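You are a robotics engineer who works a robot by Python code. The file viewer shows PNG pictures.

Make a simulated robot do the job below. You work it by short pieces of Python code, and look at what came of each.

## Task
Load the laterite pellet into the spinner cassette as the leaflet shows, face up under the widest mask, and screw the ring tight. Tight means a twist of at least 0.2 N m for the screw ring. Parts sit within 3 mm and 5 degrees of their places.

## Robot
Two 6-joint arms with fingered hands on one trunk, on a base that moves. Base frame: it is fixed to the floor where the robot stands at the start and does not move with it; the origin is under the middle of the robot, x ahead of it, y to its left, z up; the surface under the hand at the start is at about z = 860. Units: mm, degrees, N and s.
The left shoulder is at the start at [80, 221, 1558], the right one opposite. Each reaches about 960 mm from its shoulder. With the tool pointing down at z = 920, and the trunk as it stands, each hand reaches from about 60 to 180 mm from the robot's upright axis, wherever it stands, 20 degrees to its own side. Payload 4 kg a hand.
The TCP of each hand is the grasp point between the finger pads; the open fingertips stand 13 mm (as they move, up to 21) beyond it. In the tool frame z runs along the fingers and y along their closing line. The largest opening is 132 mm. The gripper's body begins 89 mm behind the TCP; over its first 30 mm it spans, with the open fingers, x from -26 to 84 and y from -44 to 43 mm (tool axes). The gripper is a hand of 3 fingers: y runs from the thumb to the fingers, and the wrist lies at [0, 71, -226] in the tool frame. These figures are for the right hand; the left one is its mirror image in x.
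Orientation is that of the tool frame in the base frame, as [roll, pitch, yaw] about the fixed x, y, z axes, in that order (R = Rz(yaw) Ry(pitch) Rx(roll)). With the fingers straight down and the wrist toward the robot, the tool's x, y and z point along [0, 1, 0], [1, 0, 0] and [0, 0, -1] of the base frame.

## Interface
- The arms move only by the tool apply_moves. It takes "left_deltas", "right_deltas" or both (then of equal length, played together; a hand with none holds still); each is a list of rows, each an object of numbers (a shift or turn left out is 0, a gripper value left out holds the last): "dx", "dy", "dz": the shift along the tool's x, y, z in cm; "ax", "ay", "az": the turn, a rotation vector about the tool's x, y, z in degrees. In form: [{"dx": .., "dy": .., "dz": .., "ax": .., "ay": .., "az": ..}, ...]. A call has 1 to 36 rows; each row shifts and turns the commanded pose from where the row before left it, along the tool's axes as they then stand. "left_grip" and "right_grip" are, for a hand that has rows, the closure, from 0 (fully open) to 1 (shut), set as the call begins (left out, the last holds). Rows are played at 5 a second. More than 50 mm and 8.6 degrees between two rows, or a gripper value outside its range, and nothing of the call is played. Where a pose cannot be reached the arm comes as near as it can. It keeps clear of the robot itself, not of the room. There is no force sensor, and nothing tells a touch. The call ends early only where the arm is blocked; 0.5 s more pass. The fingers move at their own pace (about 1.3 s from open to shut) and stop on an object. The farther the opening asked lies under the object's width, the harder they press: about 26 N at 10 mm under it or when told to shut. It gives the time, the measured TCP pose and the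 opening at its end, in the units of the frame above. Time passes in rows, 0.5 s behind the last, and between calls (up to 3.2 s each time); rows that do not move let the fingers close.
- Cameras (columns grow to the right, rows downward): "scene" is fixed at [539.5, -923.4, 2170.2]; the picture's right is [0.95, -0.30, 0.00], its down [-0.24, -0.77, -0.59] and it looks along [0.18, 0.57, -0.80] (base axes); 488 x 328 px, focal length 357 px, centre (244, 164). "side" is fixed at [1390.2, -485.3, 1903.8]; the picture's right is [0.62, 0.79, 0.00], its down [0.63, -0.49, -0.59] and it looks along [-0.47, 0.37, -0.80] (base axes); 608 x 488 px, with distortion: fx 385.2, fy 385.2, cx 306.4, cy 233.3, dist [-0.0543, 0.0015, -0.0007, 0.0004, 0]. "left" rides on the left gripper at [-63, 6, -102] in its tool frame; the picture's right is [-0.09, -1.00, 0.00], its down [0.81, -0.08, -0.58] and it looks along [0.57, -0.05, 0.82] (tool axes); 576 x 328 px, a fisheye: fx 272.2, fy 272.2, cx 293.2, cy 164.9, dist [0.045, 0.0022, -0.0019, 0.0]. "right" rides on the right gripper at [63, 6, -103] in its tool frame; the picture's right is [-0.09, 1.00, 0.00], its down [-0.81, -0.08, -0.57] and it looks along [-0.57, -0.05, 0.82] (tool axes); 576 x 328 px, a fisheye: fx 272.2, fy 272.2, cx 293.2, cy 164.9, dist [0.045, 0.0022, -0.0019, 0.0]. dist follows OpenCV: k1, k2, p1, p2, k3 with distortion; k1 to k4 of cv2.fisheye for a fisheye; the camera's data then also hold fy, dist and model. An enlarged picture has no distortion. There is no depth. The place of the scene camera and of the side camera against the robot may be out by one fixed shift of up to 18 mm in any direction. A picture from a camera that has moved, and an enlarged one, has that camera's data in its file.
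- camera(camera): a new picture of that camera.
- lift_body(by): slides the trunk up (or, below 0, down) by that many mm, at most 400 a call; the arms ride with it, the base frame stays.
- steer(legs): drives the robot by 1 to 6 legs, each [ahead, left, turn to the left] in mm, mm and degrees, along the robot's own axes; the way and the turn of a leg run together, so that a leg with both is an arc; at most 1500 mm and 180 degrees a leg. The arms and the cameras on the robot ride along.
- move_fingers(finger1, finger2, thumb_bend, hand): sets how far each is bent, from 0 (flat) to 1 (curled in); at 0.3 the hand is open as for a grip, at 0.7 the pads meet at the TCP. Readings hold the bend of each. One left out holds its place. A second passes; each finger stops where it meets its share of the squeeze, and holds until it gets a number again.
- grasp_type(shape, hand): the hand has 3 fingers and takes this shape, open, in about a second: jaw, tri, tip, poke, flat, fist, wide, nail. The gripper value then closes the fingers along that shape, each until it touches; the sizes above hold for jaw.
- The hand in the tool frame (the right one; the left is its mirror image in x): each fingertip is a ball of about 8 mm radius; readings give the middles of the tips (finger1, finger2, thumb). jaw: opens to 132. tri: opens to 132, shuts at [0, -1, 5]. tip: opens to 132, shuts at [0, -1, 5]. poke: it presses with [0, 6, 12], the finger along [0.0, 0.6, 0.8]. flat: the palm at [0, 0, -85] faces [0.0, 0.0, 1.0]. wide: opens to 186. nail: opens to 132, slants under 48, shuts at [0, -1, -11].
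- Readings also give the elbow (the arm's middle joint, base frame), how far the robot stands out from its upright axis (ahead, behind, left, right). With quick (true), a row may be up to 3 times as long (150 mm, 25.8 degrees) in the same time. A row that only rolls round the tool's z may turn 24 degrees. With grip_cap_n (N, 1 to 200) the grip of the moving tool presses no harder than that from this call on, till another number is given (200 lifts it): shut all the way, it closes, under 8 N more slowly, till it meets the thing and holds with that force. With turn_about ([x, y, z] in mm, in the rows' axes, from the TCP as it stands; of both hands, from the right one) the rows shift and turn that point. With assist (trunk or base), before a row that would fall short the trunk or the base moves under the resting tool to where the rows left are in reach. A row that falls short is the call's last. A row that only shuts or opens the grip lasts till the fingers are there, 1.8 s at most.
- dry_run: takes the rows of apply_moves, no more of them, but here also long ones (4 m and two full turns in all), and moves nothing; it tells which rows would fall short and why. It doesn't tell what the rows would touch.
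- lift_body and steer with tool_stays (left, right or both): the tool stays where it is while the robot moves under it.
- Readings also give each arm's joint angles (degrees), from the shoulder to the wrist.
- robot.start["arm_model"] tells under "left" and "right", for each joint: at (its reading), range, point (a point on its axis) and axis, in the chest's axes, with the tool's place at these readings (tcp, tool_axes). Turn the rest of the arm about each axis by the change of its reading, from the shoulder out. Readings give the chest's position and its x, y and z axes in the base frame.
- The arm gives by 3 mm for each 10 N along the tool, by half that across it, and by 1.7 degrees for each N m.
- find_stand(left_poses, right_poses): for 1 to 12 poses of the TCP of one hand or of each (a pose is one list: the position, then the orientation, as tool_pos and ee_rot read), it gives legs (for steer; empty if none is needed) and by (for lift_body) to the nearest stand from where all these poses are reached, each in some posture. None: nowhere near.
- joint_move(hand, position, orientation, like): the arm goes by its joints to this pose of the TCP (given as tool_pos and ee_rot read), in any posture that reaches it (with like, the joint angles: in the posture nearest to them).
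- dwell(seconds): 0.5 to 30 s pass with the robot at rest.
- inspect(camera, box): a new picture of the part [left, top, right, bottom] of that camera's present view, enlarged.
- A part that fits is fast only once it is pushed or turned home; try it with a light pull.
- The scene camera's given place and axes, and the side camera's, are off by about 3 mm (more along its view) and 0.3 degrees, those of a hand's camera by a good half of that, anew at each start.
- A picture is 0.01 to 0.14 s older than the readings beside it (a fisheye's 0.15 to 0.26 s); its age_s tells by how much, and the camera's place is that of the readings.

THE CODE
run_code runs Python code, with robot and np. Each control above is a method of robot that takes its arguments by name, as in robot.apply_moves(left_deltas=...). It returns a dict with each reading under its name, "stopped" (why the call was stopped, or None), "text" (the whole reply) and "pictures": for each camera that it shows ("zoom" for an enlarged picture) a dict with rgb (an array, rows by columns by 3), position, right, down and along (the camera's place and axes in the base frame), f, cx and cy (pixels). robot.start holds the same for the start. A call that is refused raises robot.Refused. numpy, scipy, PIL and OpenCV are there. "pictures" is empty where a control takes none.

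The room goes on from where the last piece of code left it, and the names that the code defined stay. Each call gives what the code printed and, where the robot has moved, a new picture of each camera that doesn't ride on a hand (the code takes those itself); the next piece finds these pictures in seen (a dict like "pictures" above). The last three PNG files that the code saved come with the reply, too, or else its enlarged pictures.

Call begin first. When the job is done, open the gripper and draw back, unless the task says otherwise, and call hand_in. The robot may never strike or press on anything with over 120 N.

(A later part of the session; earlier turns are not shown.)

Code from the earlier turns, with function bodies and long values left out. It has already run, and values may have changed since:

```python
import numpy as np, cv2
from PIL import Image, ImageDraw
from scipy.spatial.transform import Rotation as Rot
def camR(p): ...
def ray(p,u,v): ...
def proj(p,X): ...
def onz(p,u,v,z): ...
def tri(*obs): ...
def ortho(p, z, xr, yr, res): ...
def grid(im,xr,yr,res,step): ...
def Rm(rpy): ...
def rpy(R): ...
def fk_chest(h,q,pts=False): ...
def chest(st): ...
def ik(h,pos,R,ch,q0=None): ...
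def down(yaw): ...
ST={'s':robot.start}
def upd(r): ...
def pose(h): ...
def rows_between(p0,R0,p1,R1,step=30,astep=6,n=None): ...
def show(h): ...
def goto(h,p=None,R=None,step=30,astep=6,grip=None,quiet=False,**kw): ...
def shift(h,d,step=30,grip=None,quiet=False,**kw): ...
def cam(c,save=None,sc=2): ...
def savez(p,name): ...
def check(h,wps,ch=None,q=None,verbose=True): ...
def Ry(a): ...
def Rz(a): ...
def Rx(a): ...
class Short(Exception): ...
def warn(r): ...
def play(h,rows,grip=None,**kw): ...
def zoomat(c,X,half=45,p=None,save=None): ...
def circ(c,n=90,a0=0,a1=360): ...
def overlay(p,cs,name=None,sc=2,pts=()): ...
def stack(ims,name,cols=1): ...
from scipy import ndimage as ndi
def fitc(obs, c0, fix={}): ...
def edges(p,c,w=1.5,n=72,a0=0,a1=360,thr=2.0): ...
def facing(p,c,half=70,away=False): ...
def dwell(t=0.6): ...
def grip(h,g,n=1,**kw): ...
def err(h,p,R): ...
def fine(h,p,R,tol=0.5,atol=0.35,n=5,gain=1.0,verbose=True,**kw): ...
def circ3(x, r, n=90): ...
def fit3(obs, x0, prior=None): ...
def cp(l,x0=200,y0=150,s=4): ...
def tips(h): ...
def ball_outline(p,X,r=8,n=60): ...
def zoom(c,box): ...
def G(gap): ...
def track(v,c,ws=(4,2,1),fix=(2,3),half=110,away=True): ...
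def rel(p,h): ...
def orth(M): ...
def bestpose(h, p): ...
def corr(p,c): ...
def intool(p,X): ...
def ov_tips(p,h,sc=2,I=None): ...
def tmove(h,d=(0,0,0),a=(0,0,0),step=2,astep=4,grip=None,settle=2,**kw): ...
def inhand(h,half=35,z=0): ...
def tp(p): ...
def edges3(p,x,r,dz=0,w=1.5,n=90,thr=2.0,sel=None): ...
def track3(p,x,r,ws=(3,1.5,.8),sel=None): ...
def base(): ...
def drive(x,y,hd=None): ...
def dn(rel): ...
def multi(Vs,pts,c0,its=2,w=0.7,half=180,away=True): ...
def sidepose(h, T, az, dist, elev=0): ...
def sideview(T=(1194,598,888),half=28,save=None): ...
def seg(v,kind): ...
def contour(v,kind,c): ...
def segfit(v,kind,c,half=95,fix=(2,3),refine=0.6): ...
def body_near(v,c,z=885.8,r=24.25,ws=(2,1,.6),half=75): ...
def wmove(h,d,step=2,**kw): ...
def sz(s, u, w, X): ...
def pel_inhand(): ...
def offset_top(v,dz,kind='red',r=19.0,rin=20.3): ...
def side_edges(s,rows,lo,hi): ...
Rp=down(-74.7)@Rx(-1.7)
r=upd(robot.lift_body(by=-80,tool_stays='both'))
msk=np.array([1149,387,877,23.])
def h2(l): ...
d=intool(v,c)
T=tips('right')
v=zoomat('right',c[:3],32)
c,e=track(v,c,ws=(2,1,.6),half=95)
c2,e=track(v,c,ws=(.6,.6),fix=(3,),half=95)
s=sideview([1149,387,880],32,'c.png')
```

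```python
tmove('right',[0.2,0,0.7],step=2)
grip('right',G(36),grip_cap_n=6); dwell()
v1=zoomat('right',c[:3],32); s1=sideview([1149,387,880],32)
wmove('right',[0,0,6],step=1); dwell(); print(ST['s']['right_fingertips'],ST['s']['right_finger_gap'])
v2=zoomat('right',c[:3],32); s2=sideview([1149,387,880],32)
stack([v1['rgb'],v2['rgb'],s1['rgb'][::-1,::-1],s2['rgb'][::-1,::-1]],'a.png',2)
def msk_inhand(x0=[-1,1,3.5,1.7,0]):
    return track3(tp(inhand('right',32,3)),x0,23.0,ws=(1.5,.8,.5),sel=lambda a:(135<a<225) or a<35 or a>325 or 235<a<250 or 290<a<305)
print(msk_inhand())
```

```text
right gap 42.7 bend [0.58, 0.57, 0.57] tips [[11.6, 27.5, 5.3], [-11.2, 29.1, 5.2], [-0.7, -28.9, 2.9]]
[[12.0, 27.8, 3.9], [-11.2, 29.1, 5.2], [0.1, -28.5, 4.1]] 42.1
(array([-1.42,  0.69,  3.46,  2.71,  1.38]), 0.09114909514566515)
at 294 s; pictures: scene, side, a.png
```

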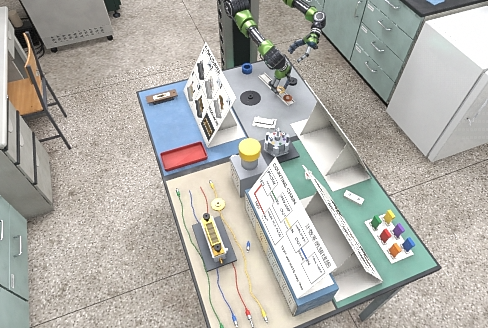

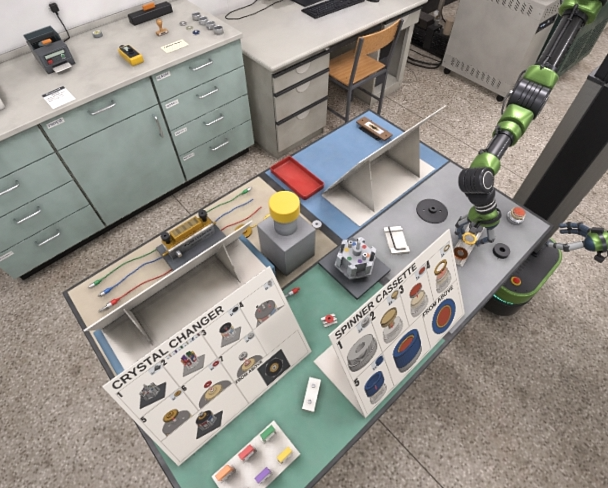

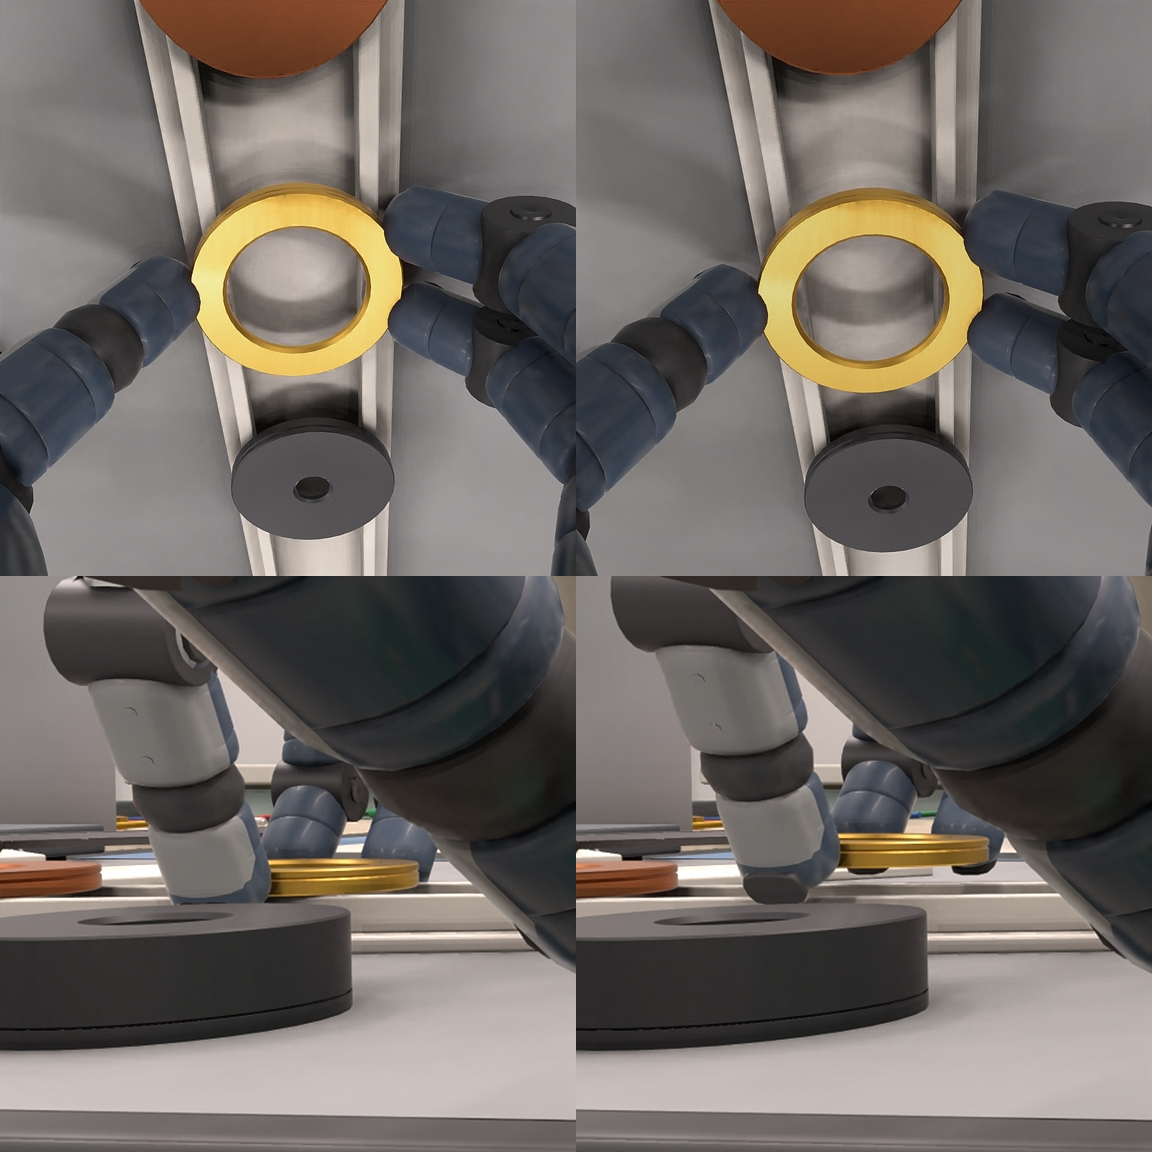

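```python
wmove('right',[0,0,50],step=5); dwell(); x=msk_inhand(); print(x)
goto('right',[1175,520,938],down(-95)@Rx(-1.7),step=8,astep=4); dwell(); x=msk_inhand(x[0]); print(x)
Rq=down(-112)@Rot.from_rotvec(np.radians([-x[0][3],-x[0][4],0])).as_matrix()
goto('right',[1193.5,596,930],Rq,step=8,astep=4)
goto('right',[1193.5,596,917],Rq,step=3); dwell(); x=msk_inhand(x[0]); print(x)
s=sideview((1194,598,896),28,'a.png')
v=zoomat('right',[1194,597,907],30); Image.fromarray(v['rgb']).resize((1152,1152),Image.LANCZOS).save('b.png')
```

```text
(array([0.81, 1.89, 0.21, 5.69, 2.94]), 0.1980556637806039)
right pos [1174.5  522.1  938.2] rot [178.2  -0.3 -95.1] gap 42.0 q [-17.4  10.2   0.   94.3  33.7 -85.7 119.3] t 301.8
(array([-1.37,  0.62,  3.17,  2.1 ,  2.3 ]), 0.12987227677003743)
right pos [1194.   596.5  931.1] rot [ 178.1    2.2 -112.2] gap 42.0 q [-24.9  -0.2   0.  105.5  25.2 -76.5 141.9] t 304.9
right pos [1192.9  597.1  915.7] rot [ 178.     2.4 -112. ] gap 42.0 q [-24.8  -0.5   0.  103.6  25.5 -74.5 140.9] t 306.3
(array([ 1.46,  1.3 , -2.42,  0.3 ,  6.45]), 0.181164571911466)
at 307 s; pictures: scene, side, a.png, b.png
```

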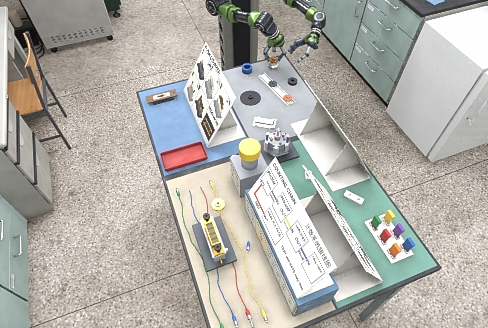

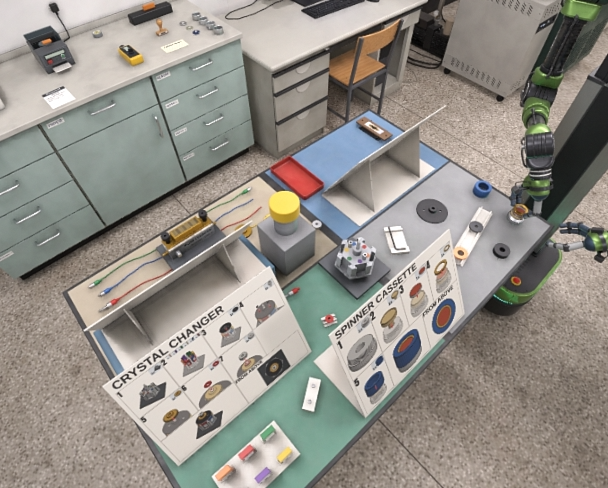

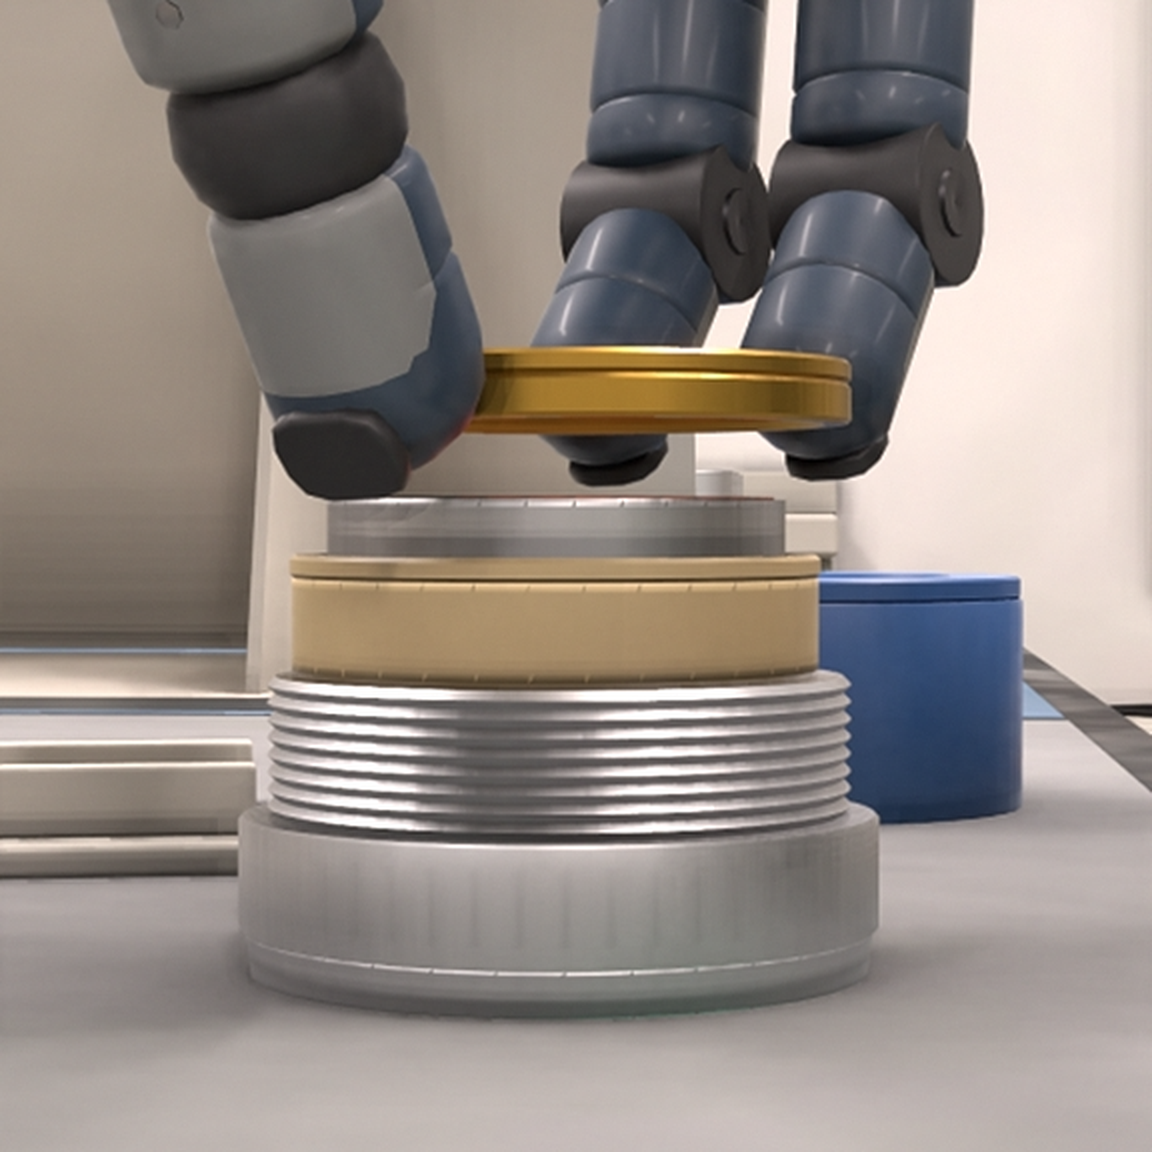

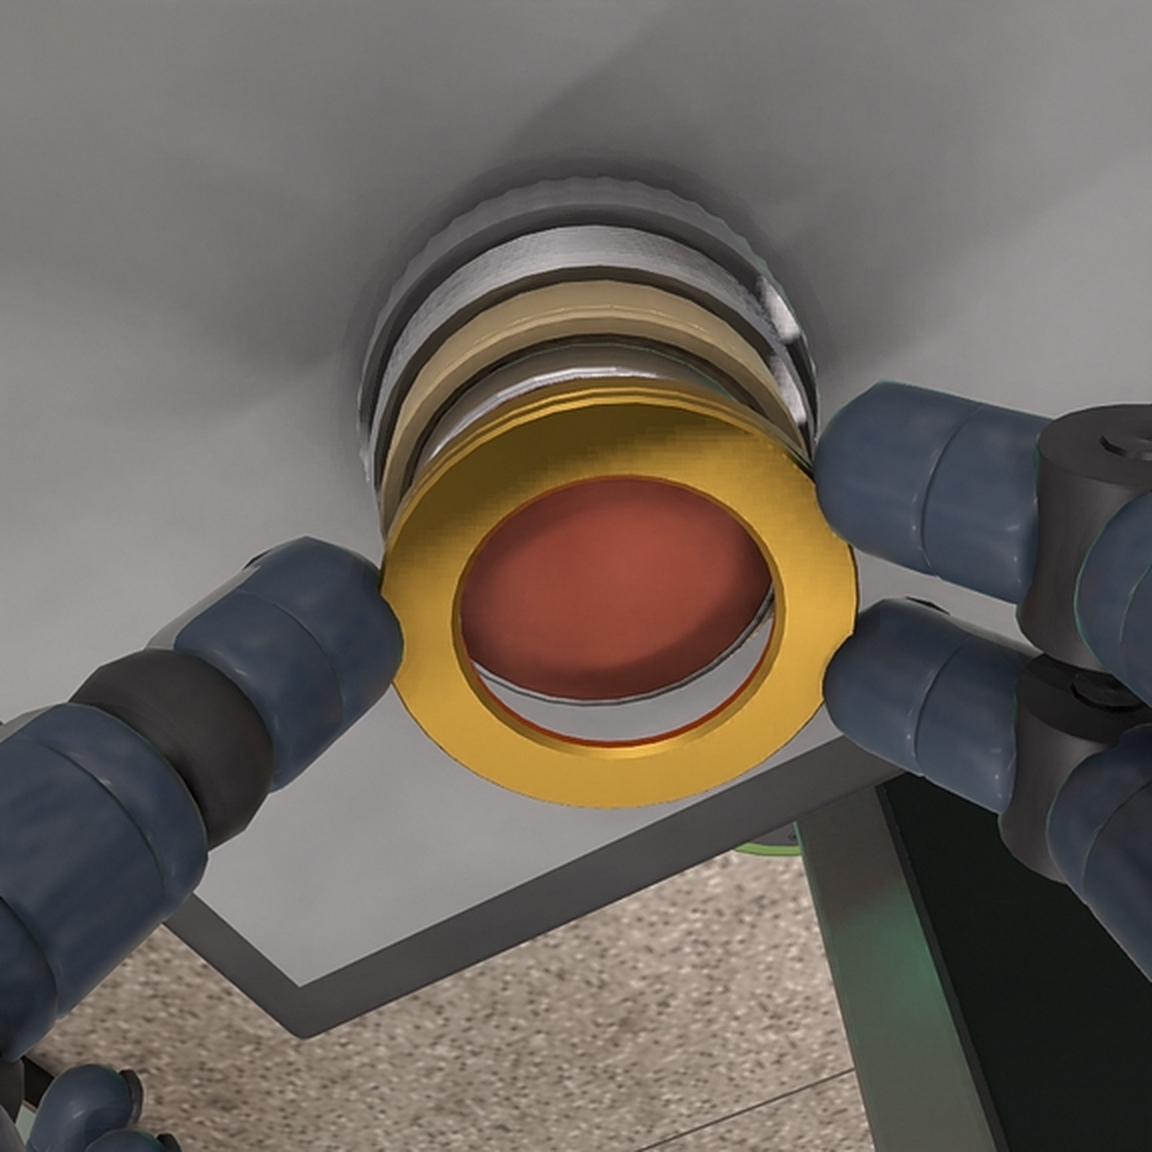

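```python
def mask_off(v,dz,cm=None,cp_=None):
    cm,e=track(v,cm,ws=(1.5,.8,.5),fix=(2,3),half=75)
    cp_=np.array([cp_[0],cp_[1],cm[2]-dz,23.0])
    # plunger: lower outer edge of the head, near side (15 mm under the pellet top)
    cp_[2]-=15.0
    for w in (1.0,.6): cp_,e2=fitc([(v,edges(v,cp_,w,**facing(v,cp_,65,False)))],cp_,{2:cp_[2],3:23.0})
    return cm,cp_,e,e2
cm,e=fitc([(v,h2([(381,600),(858,590),(610,808),(460,760),(760,755)]))],[1194,598,912,23],{3:23}); print(cm,e)
cpe,e=fitc([(v,h2([(480,670),(530,690),(600,698),(680,683),(750,632)]))],[1194,598,900,19],{2:cm[2]-12.2,3:19}); print(cpe,e)
cpl,e=fitc([(v,h2([(600,280),(500,305),(700,303),(420,385),(770,372)]))],[1194,598,900,23],{2:cm[2]-27.2,3:23}); print(cpl,e)
print(cm[:2]-cpe[:2],cm[:2]-cpl[:2],(cm[:2]-cpl[:2])@v['right'][:2],v['right'])
A=np.array([-s['right'][:2],v['right'][:2]]); o=np.linalg.solve(A,[2.8,(cm[:2]-cpl[:2])@v['right'][:2]]); print(o)
wmove('right',[-o[0],-o[1],-5],step=1); dwell()
s=sideview((1194,598,896),28,'a.png')
v=zoomat('right',[1194,597,905],30); Image.fromarray(v['rgb']).resize((1152,1152),Image.LANCZOS).save('b.png')
```

```text
[1193.47  599.21  912.3    23.  ] 0.3433146022013957
[1194.04  597.7   900.1    19.  ] 0.33323306179764745
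[1193.57  597.61  885.1    23.  ] 0.2513644015467702
[-0.57  1.51] [-0.09  1.59] 0.8127600594709884 [-0.89  0.46  0.04]
[0.58 2.9 ]
at 309 s; pictures: scene, side, a.png, b.png
```

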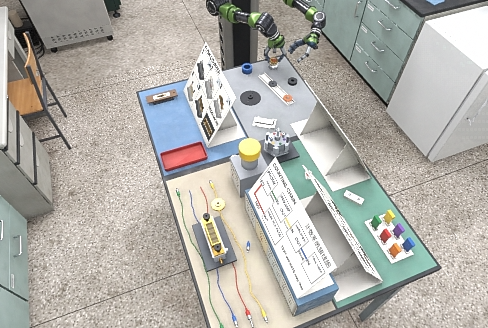

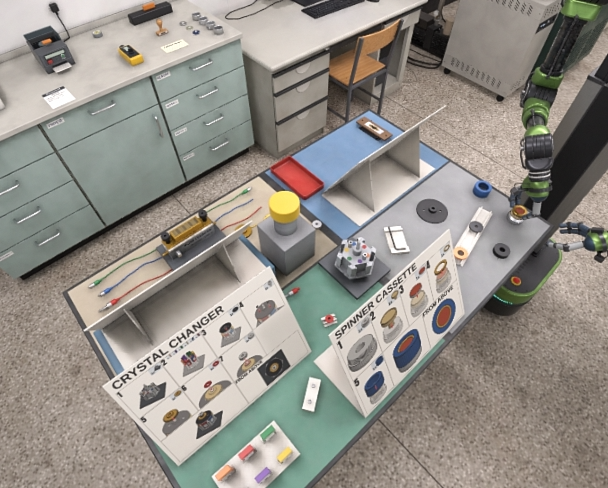

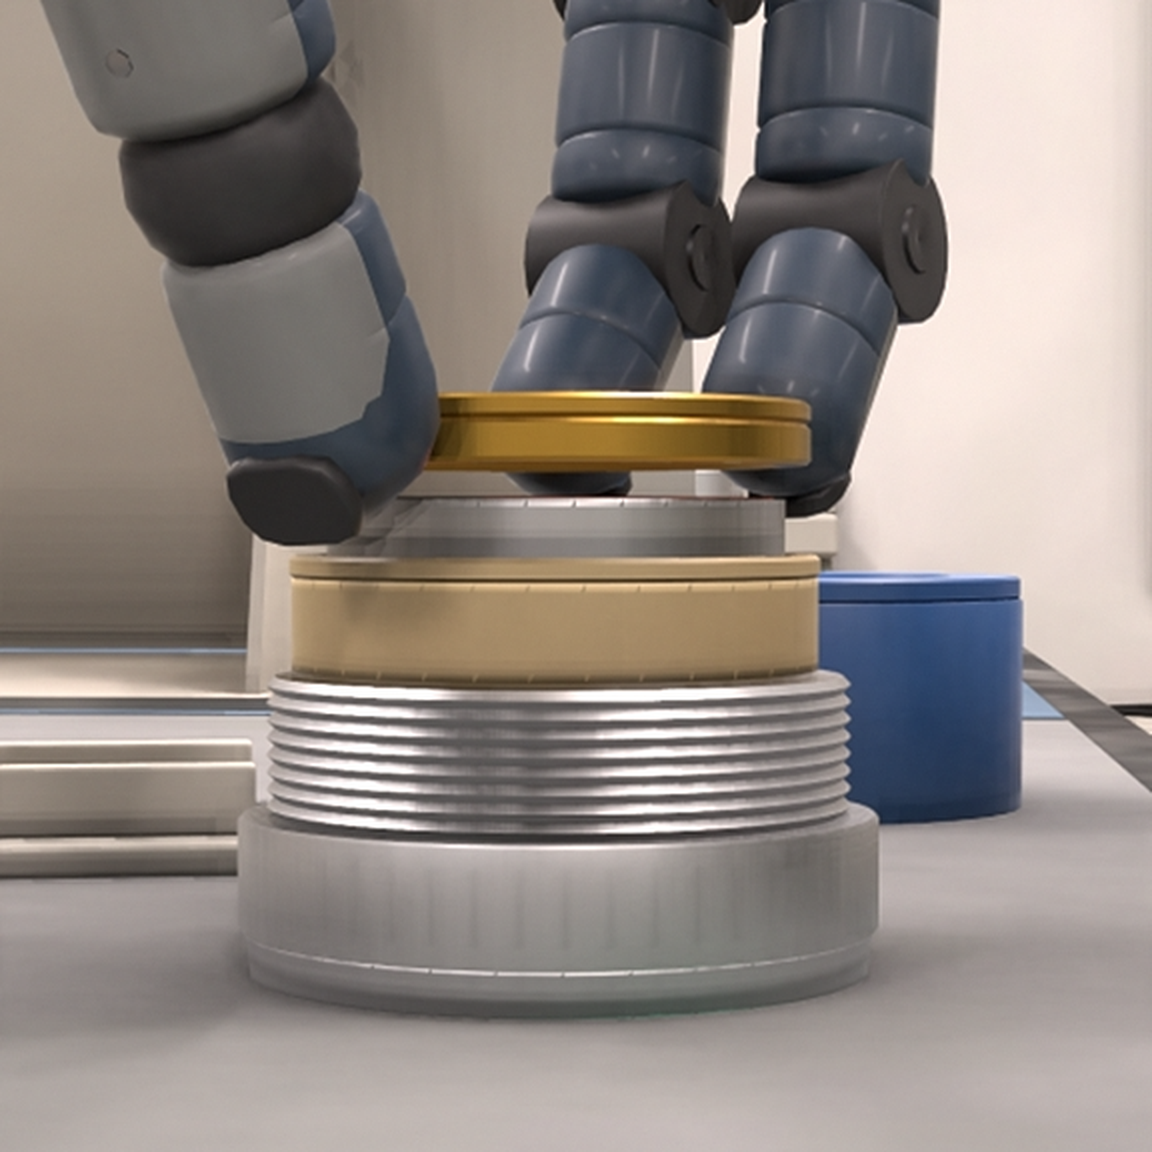

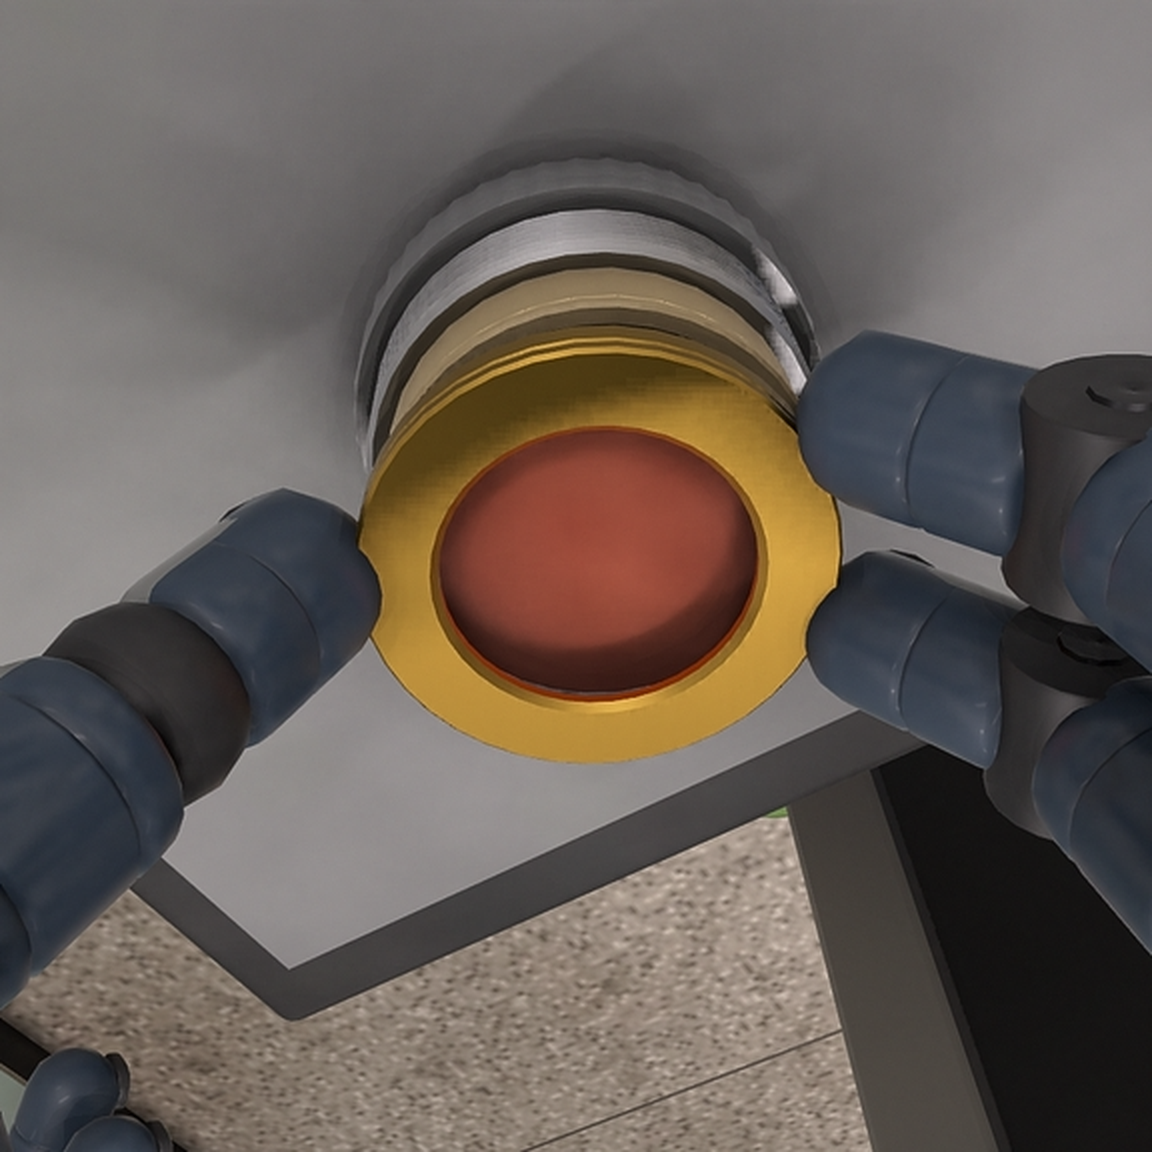

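```python
def side_mask(s):
    im=s['rgb'][::-1,::-1].astype(float); r,g,b=im[...,0],im[...,1],im[...,2]
    m=((g-b)/(r+g+b+1)>0.12)&(r>45); m[265:]=False; m[:, :220]=False
    m=ndi.binary_opening(m,iterations=1)
    rows=np.where(m[:,380])[0]; top,bot=rows.min(),rows.max()
    e1=side_edges(s,[2*(bot-8),2*(bot-10),2*(bot-6)],770,860).mean(); e2=side_edges(s,[620,630,640],800,840).mean()
    return (e1-e2)/11.5,(499-2*top)/11.5
def mask_state(cm,cpl):
    s=sideview((1194,598,896),28); so,h=side_mask(s)
    v=zoomat('right',[1194,597,905],30); p0,R0=v['tool']
    cm=np.r_[p0+R0@MT,23.0]
    cm,cpl,e,e2=mask_off(v,h,cm,cm[:2]-0.0)
    lat=(cm[:2]-cpl[:2])@v['right'][:2]
    o=np.linalg.solve(np.array([-s['right'][:2],v['right'][:2]]),[so,lat])
    print('side',round(so,2),'h',round(h,1),'lat',round(lat,2),'o',o,'raw',cm[:2]-cpl[:2],round(e,2),round(e2,2))
    return o,h,s,v,cm,cpl
cm,e=fitc([(v,h2([(359,540),(842,540),(595,763),(440,712),(740,718)]))],[1194,598,908,23],{3:23}); cm,e=track(v,cm,ws=(.6,.6),fix=(3,),half=95); MT=intool(v,cm); print(cm,e,MT)
o,h,s,v,cm,cpl=mask_state(cm,cpl)
overlay(v,[cm,cpl],'b.png')
```

```text
[1193.93  595.54  909.63   23.  ] 0.1658840850440103 [-1.7   0.51  3.58]
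side 3.38 h 8.8 lat -0.08 o [1.99 3.69] raw [0.2 0.2] 0.1 0.23
at 309 s; pictures: b.png
```

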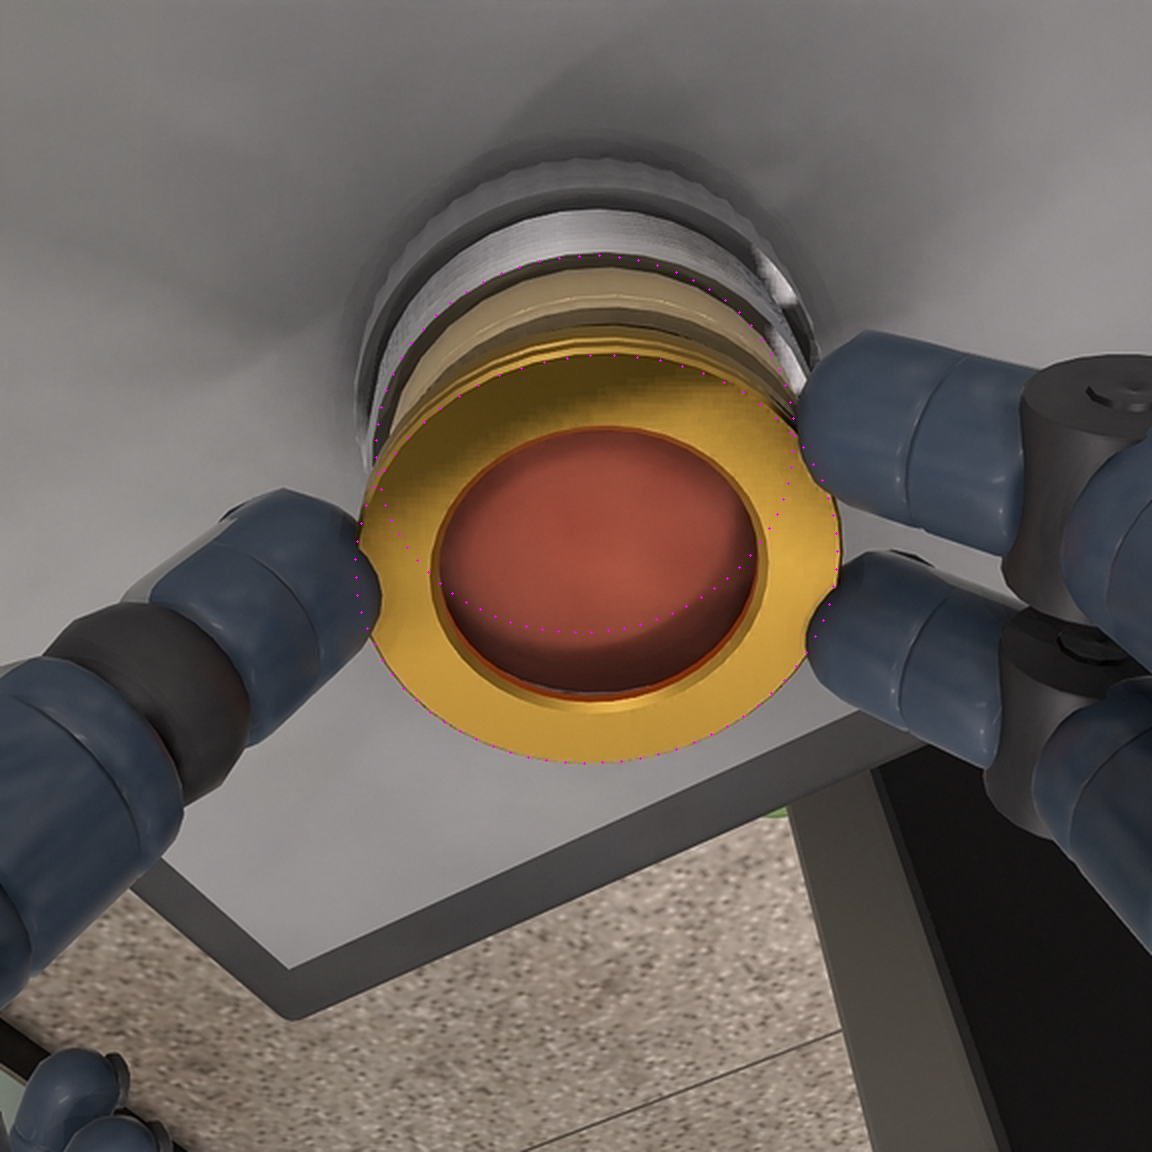

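```python
wmove('right',[0.45,0.75,-2.0],step=0.7); dwell()
s=sideview((1194,598,896),28,'a.png')
v=zoomat('right',[1194,597,905],30); Image.fromarray(v['rgb']).resize((1152,1152),Image.LANCZOS).save('b.png')
p0,R0=v['tool']; cm,e=track(v,np.r_[p0+R0@MT,23.0],ws=(1,.6),half=95)
cb,e2=body_near(v,cm,z=cm[2]-21.5,r=24.4,ws=(1,.6,.6),half=60); print(cm,cb,e,e2,'lat',(cm-cb)[:2]@v['right'][:2])
```

```text
[1194.43  596.96  906.99   23.  ] [1194.37  597.11  885.49   24.4 ] 0.12924435229069514 0.07936107950155923 lat -0.12535637492095106
at 311 s; pictures: scene, side, a.png, b.png
```

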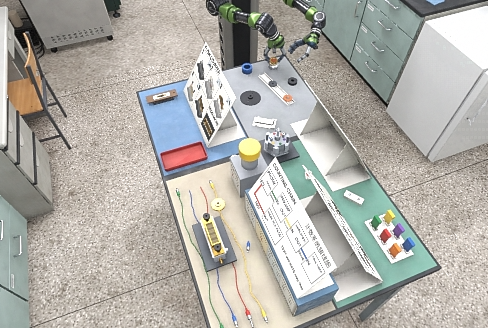

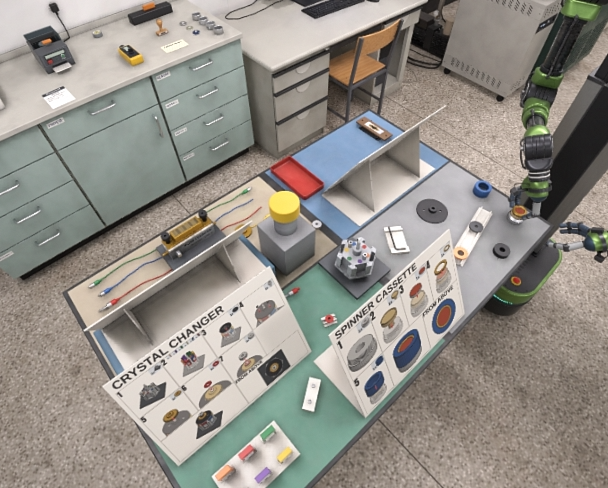

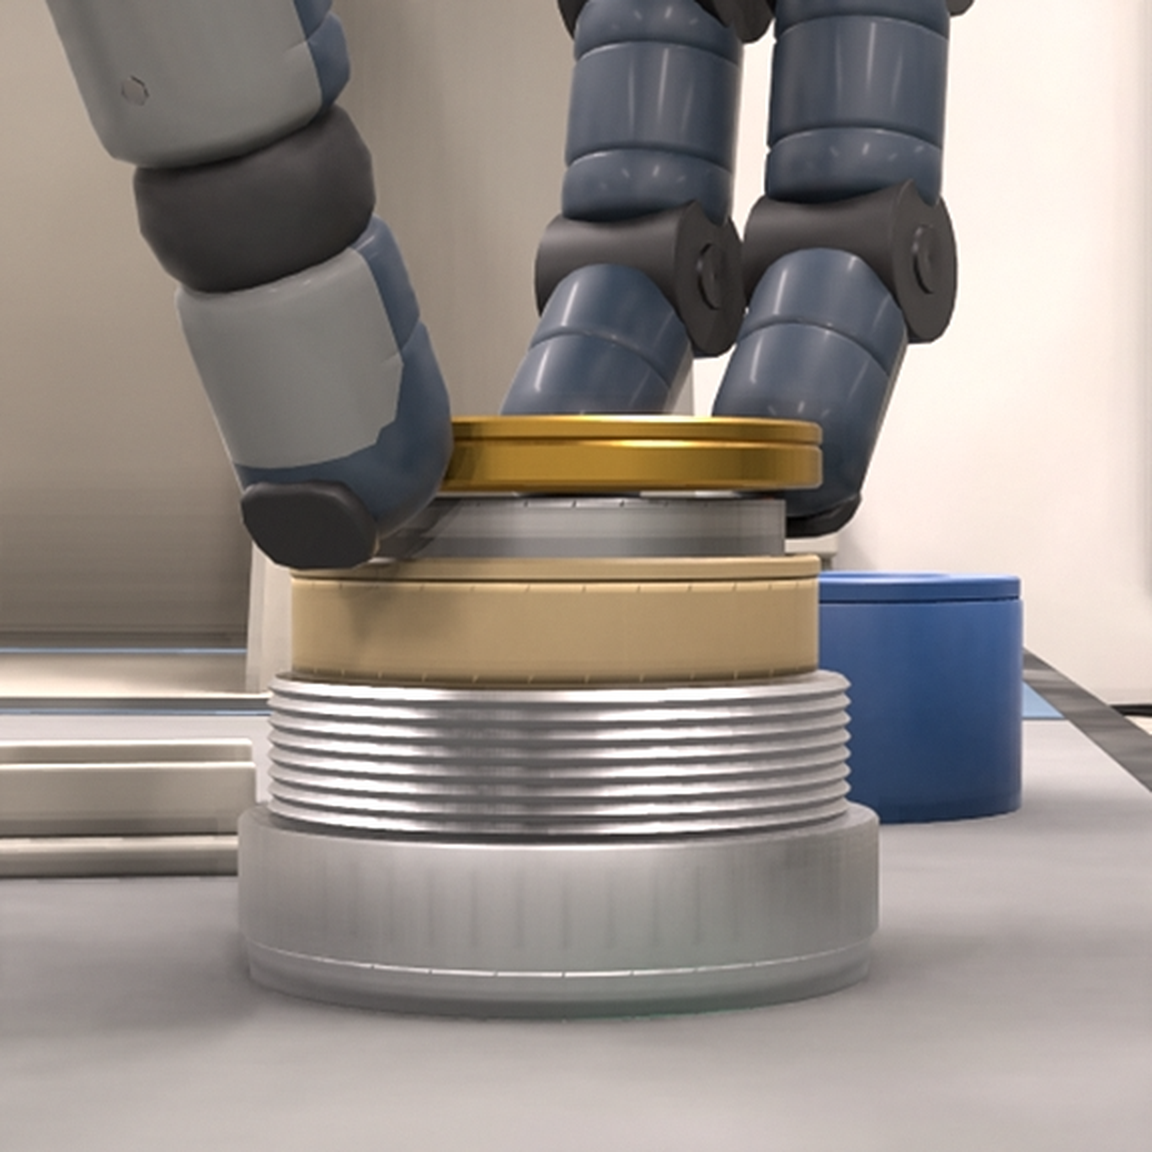

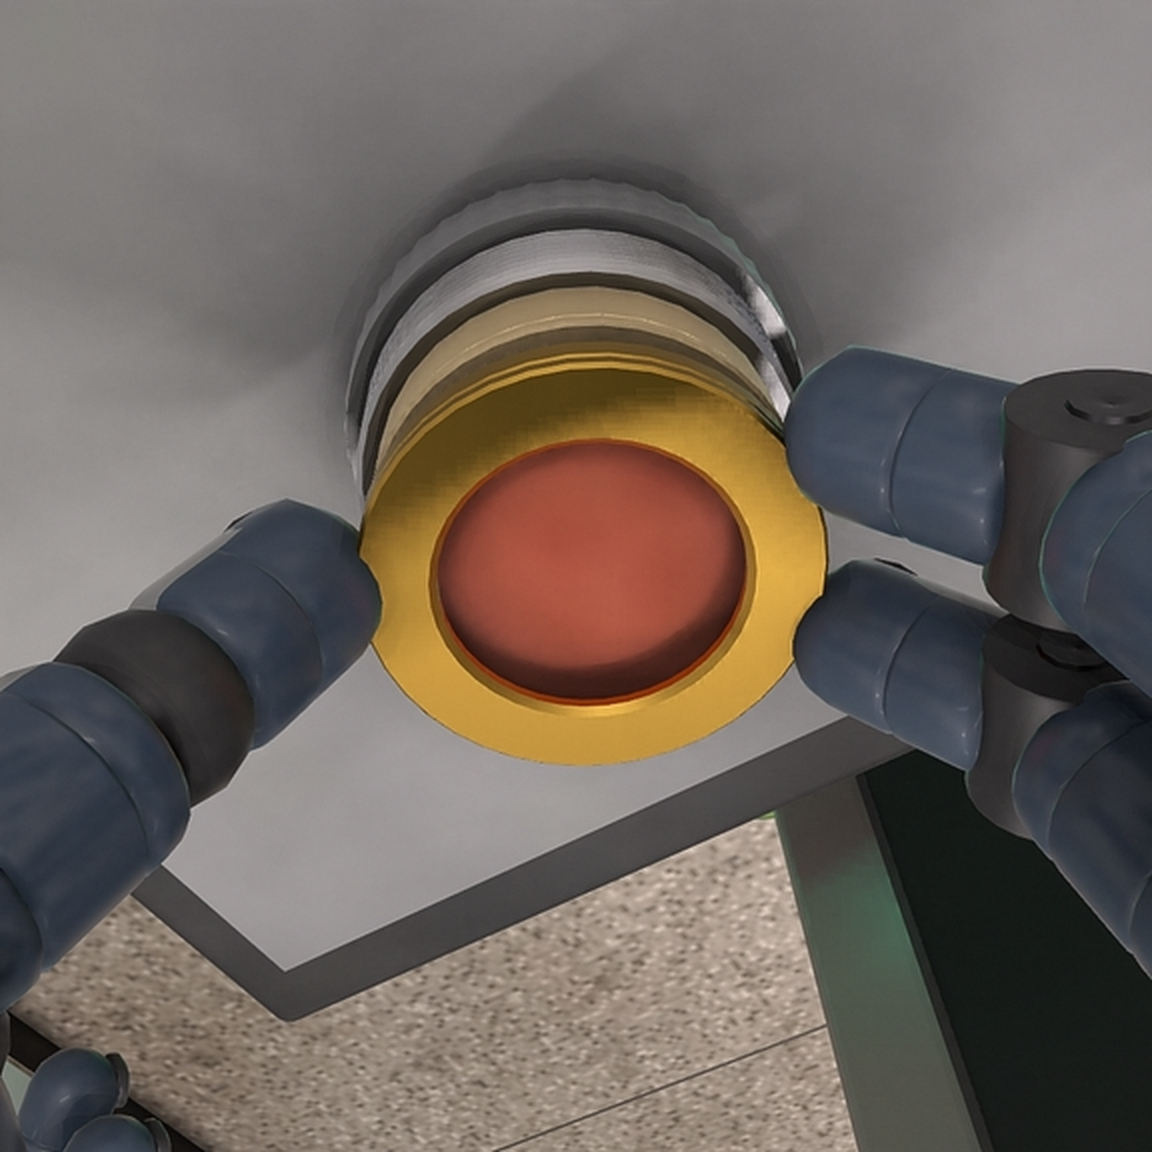

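```python
wmove('right',[0,0,-3.8],step=0.6); dwell()
s=sideview((1194,598,896),28,'a.png')
```

```text
at 314 s; pictures: scene, side, a.png
```

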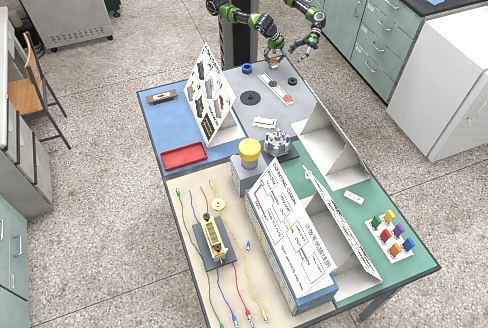

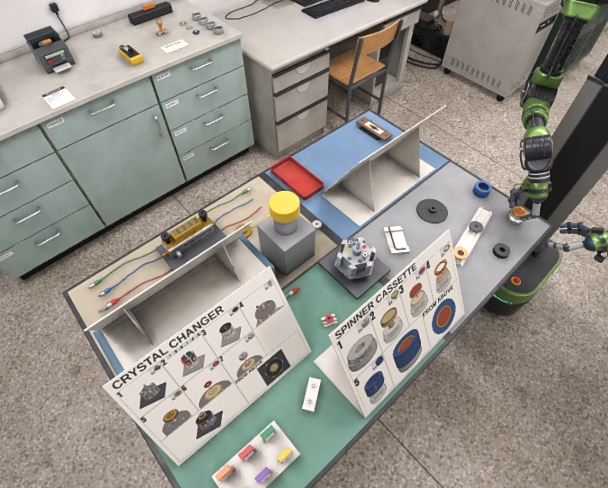

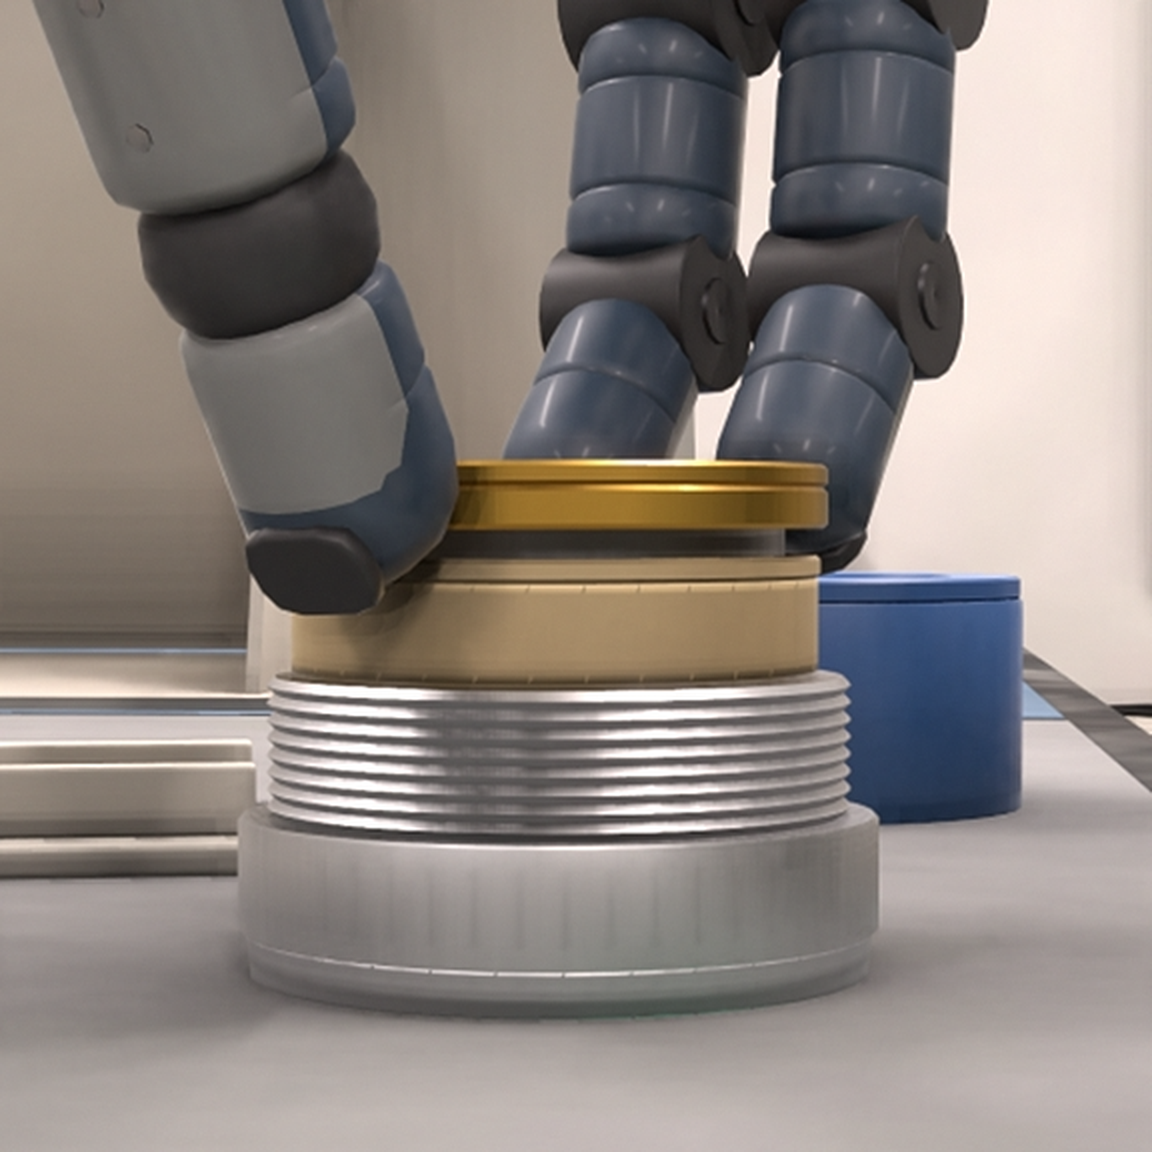

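```python
wmove('right',[0,-0.2,-0.5],step=0.5)
grip('right',G(52)); dwell(); grip('right',G(80))
wmove('right',[0,0,45],step=6); dwell()
s=sideview((1194,598,888),28,'a.png')
v=zoomat('right',[1194,597,900],30,save='b.png')
```

```text
right gap 53.0 bend [0.54, 0.54, 0.54] tips [[12.1, 34.2, 4.8], [-12.3, 34.0, 4.7], [-0.2, -34.3, 4.1]]
right gap 81.5 bend [0.46, 0.46, 0.45] tips [[12.9, 48.2, 6.3], [-11.7, 47.7, 4.7], [-0.2, -48.6, 3.7]]
at 320 s; pictures: scene, side, a.png, b.png
```

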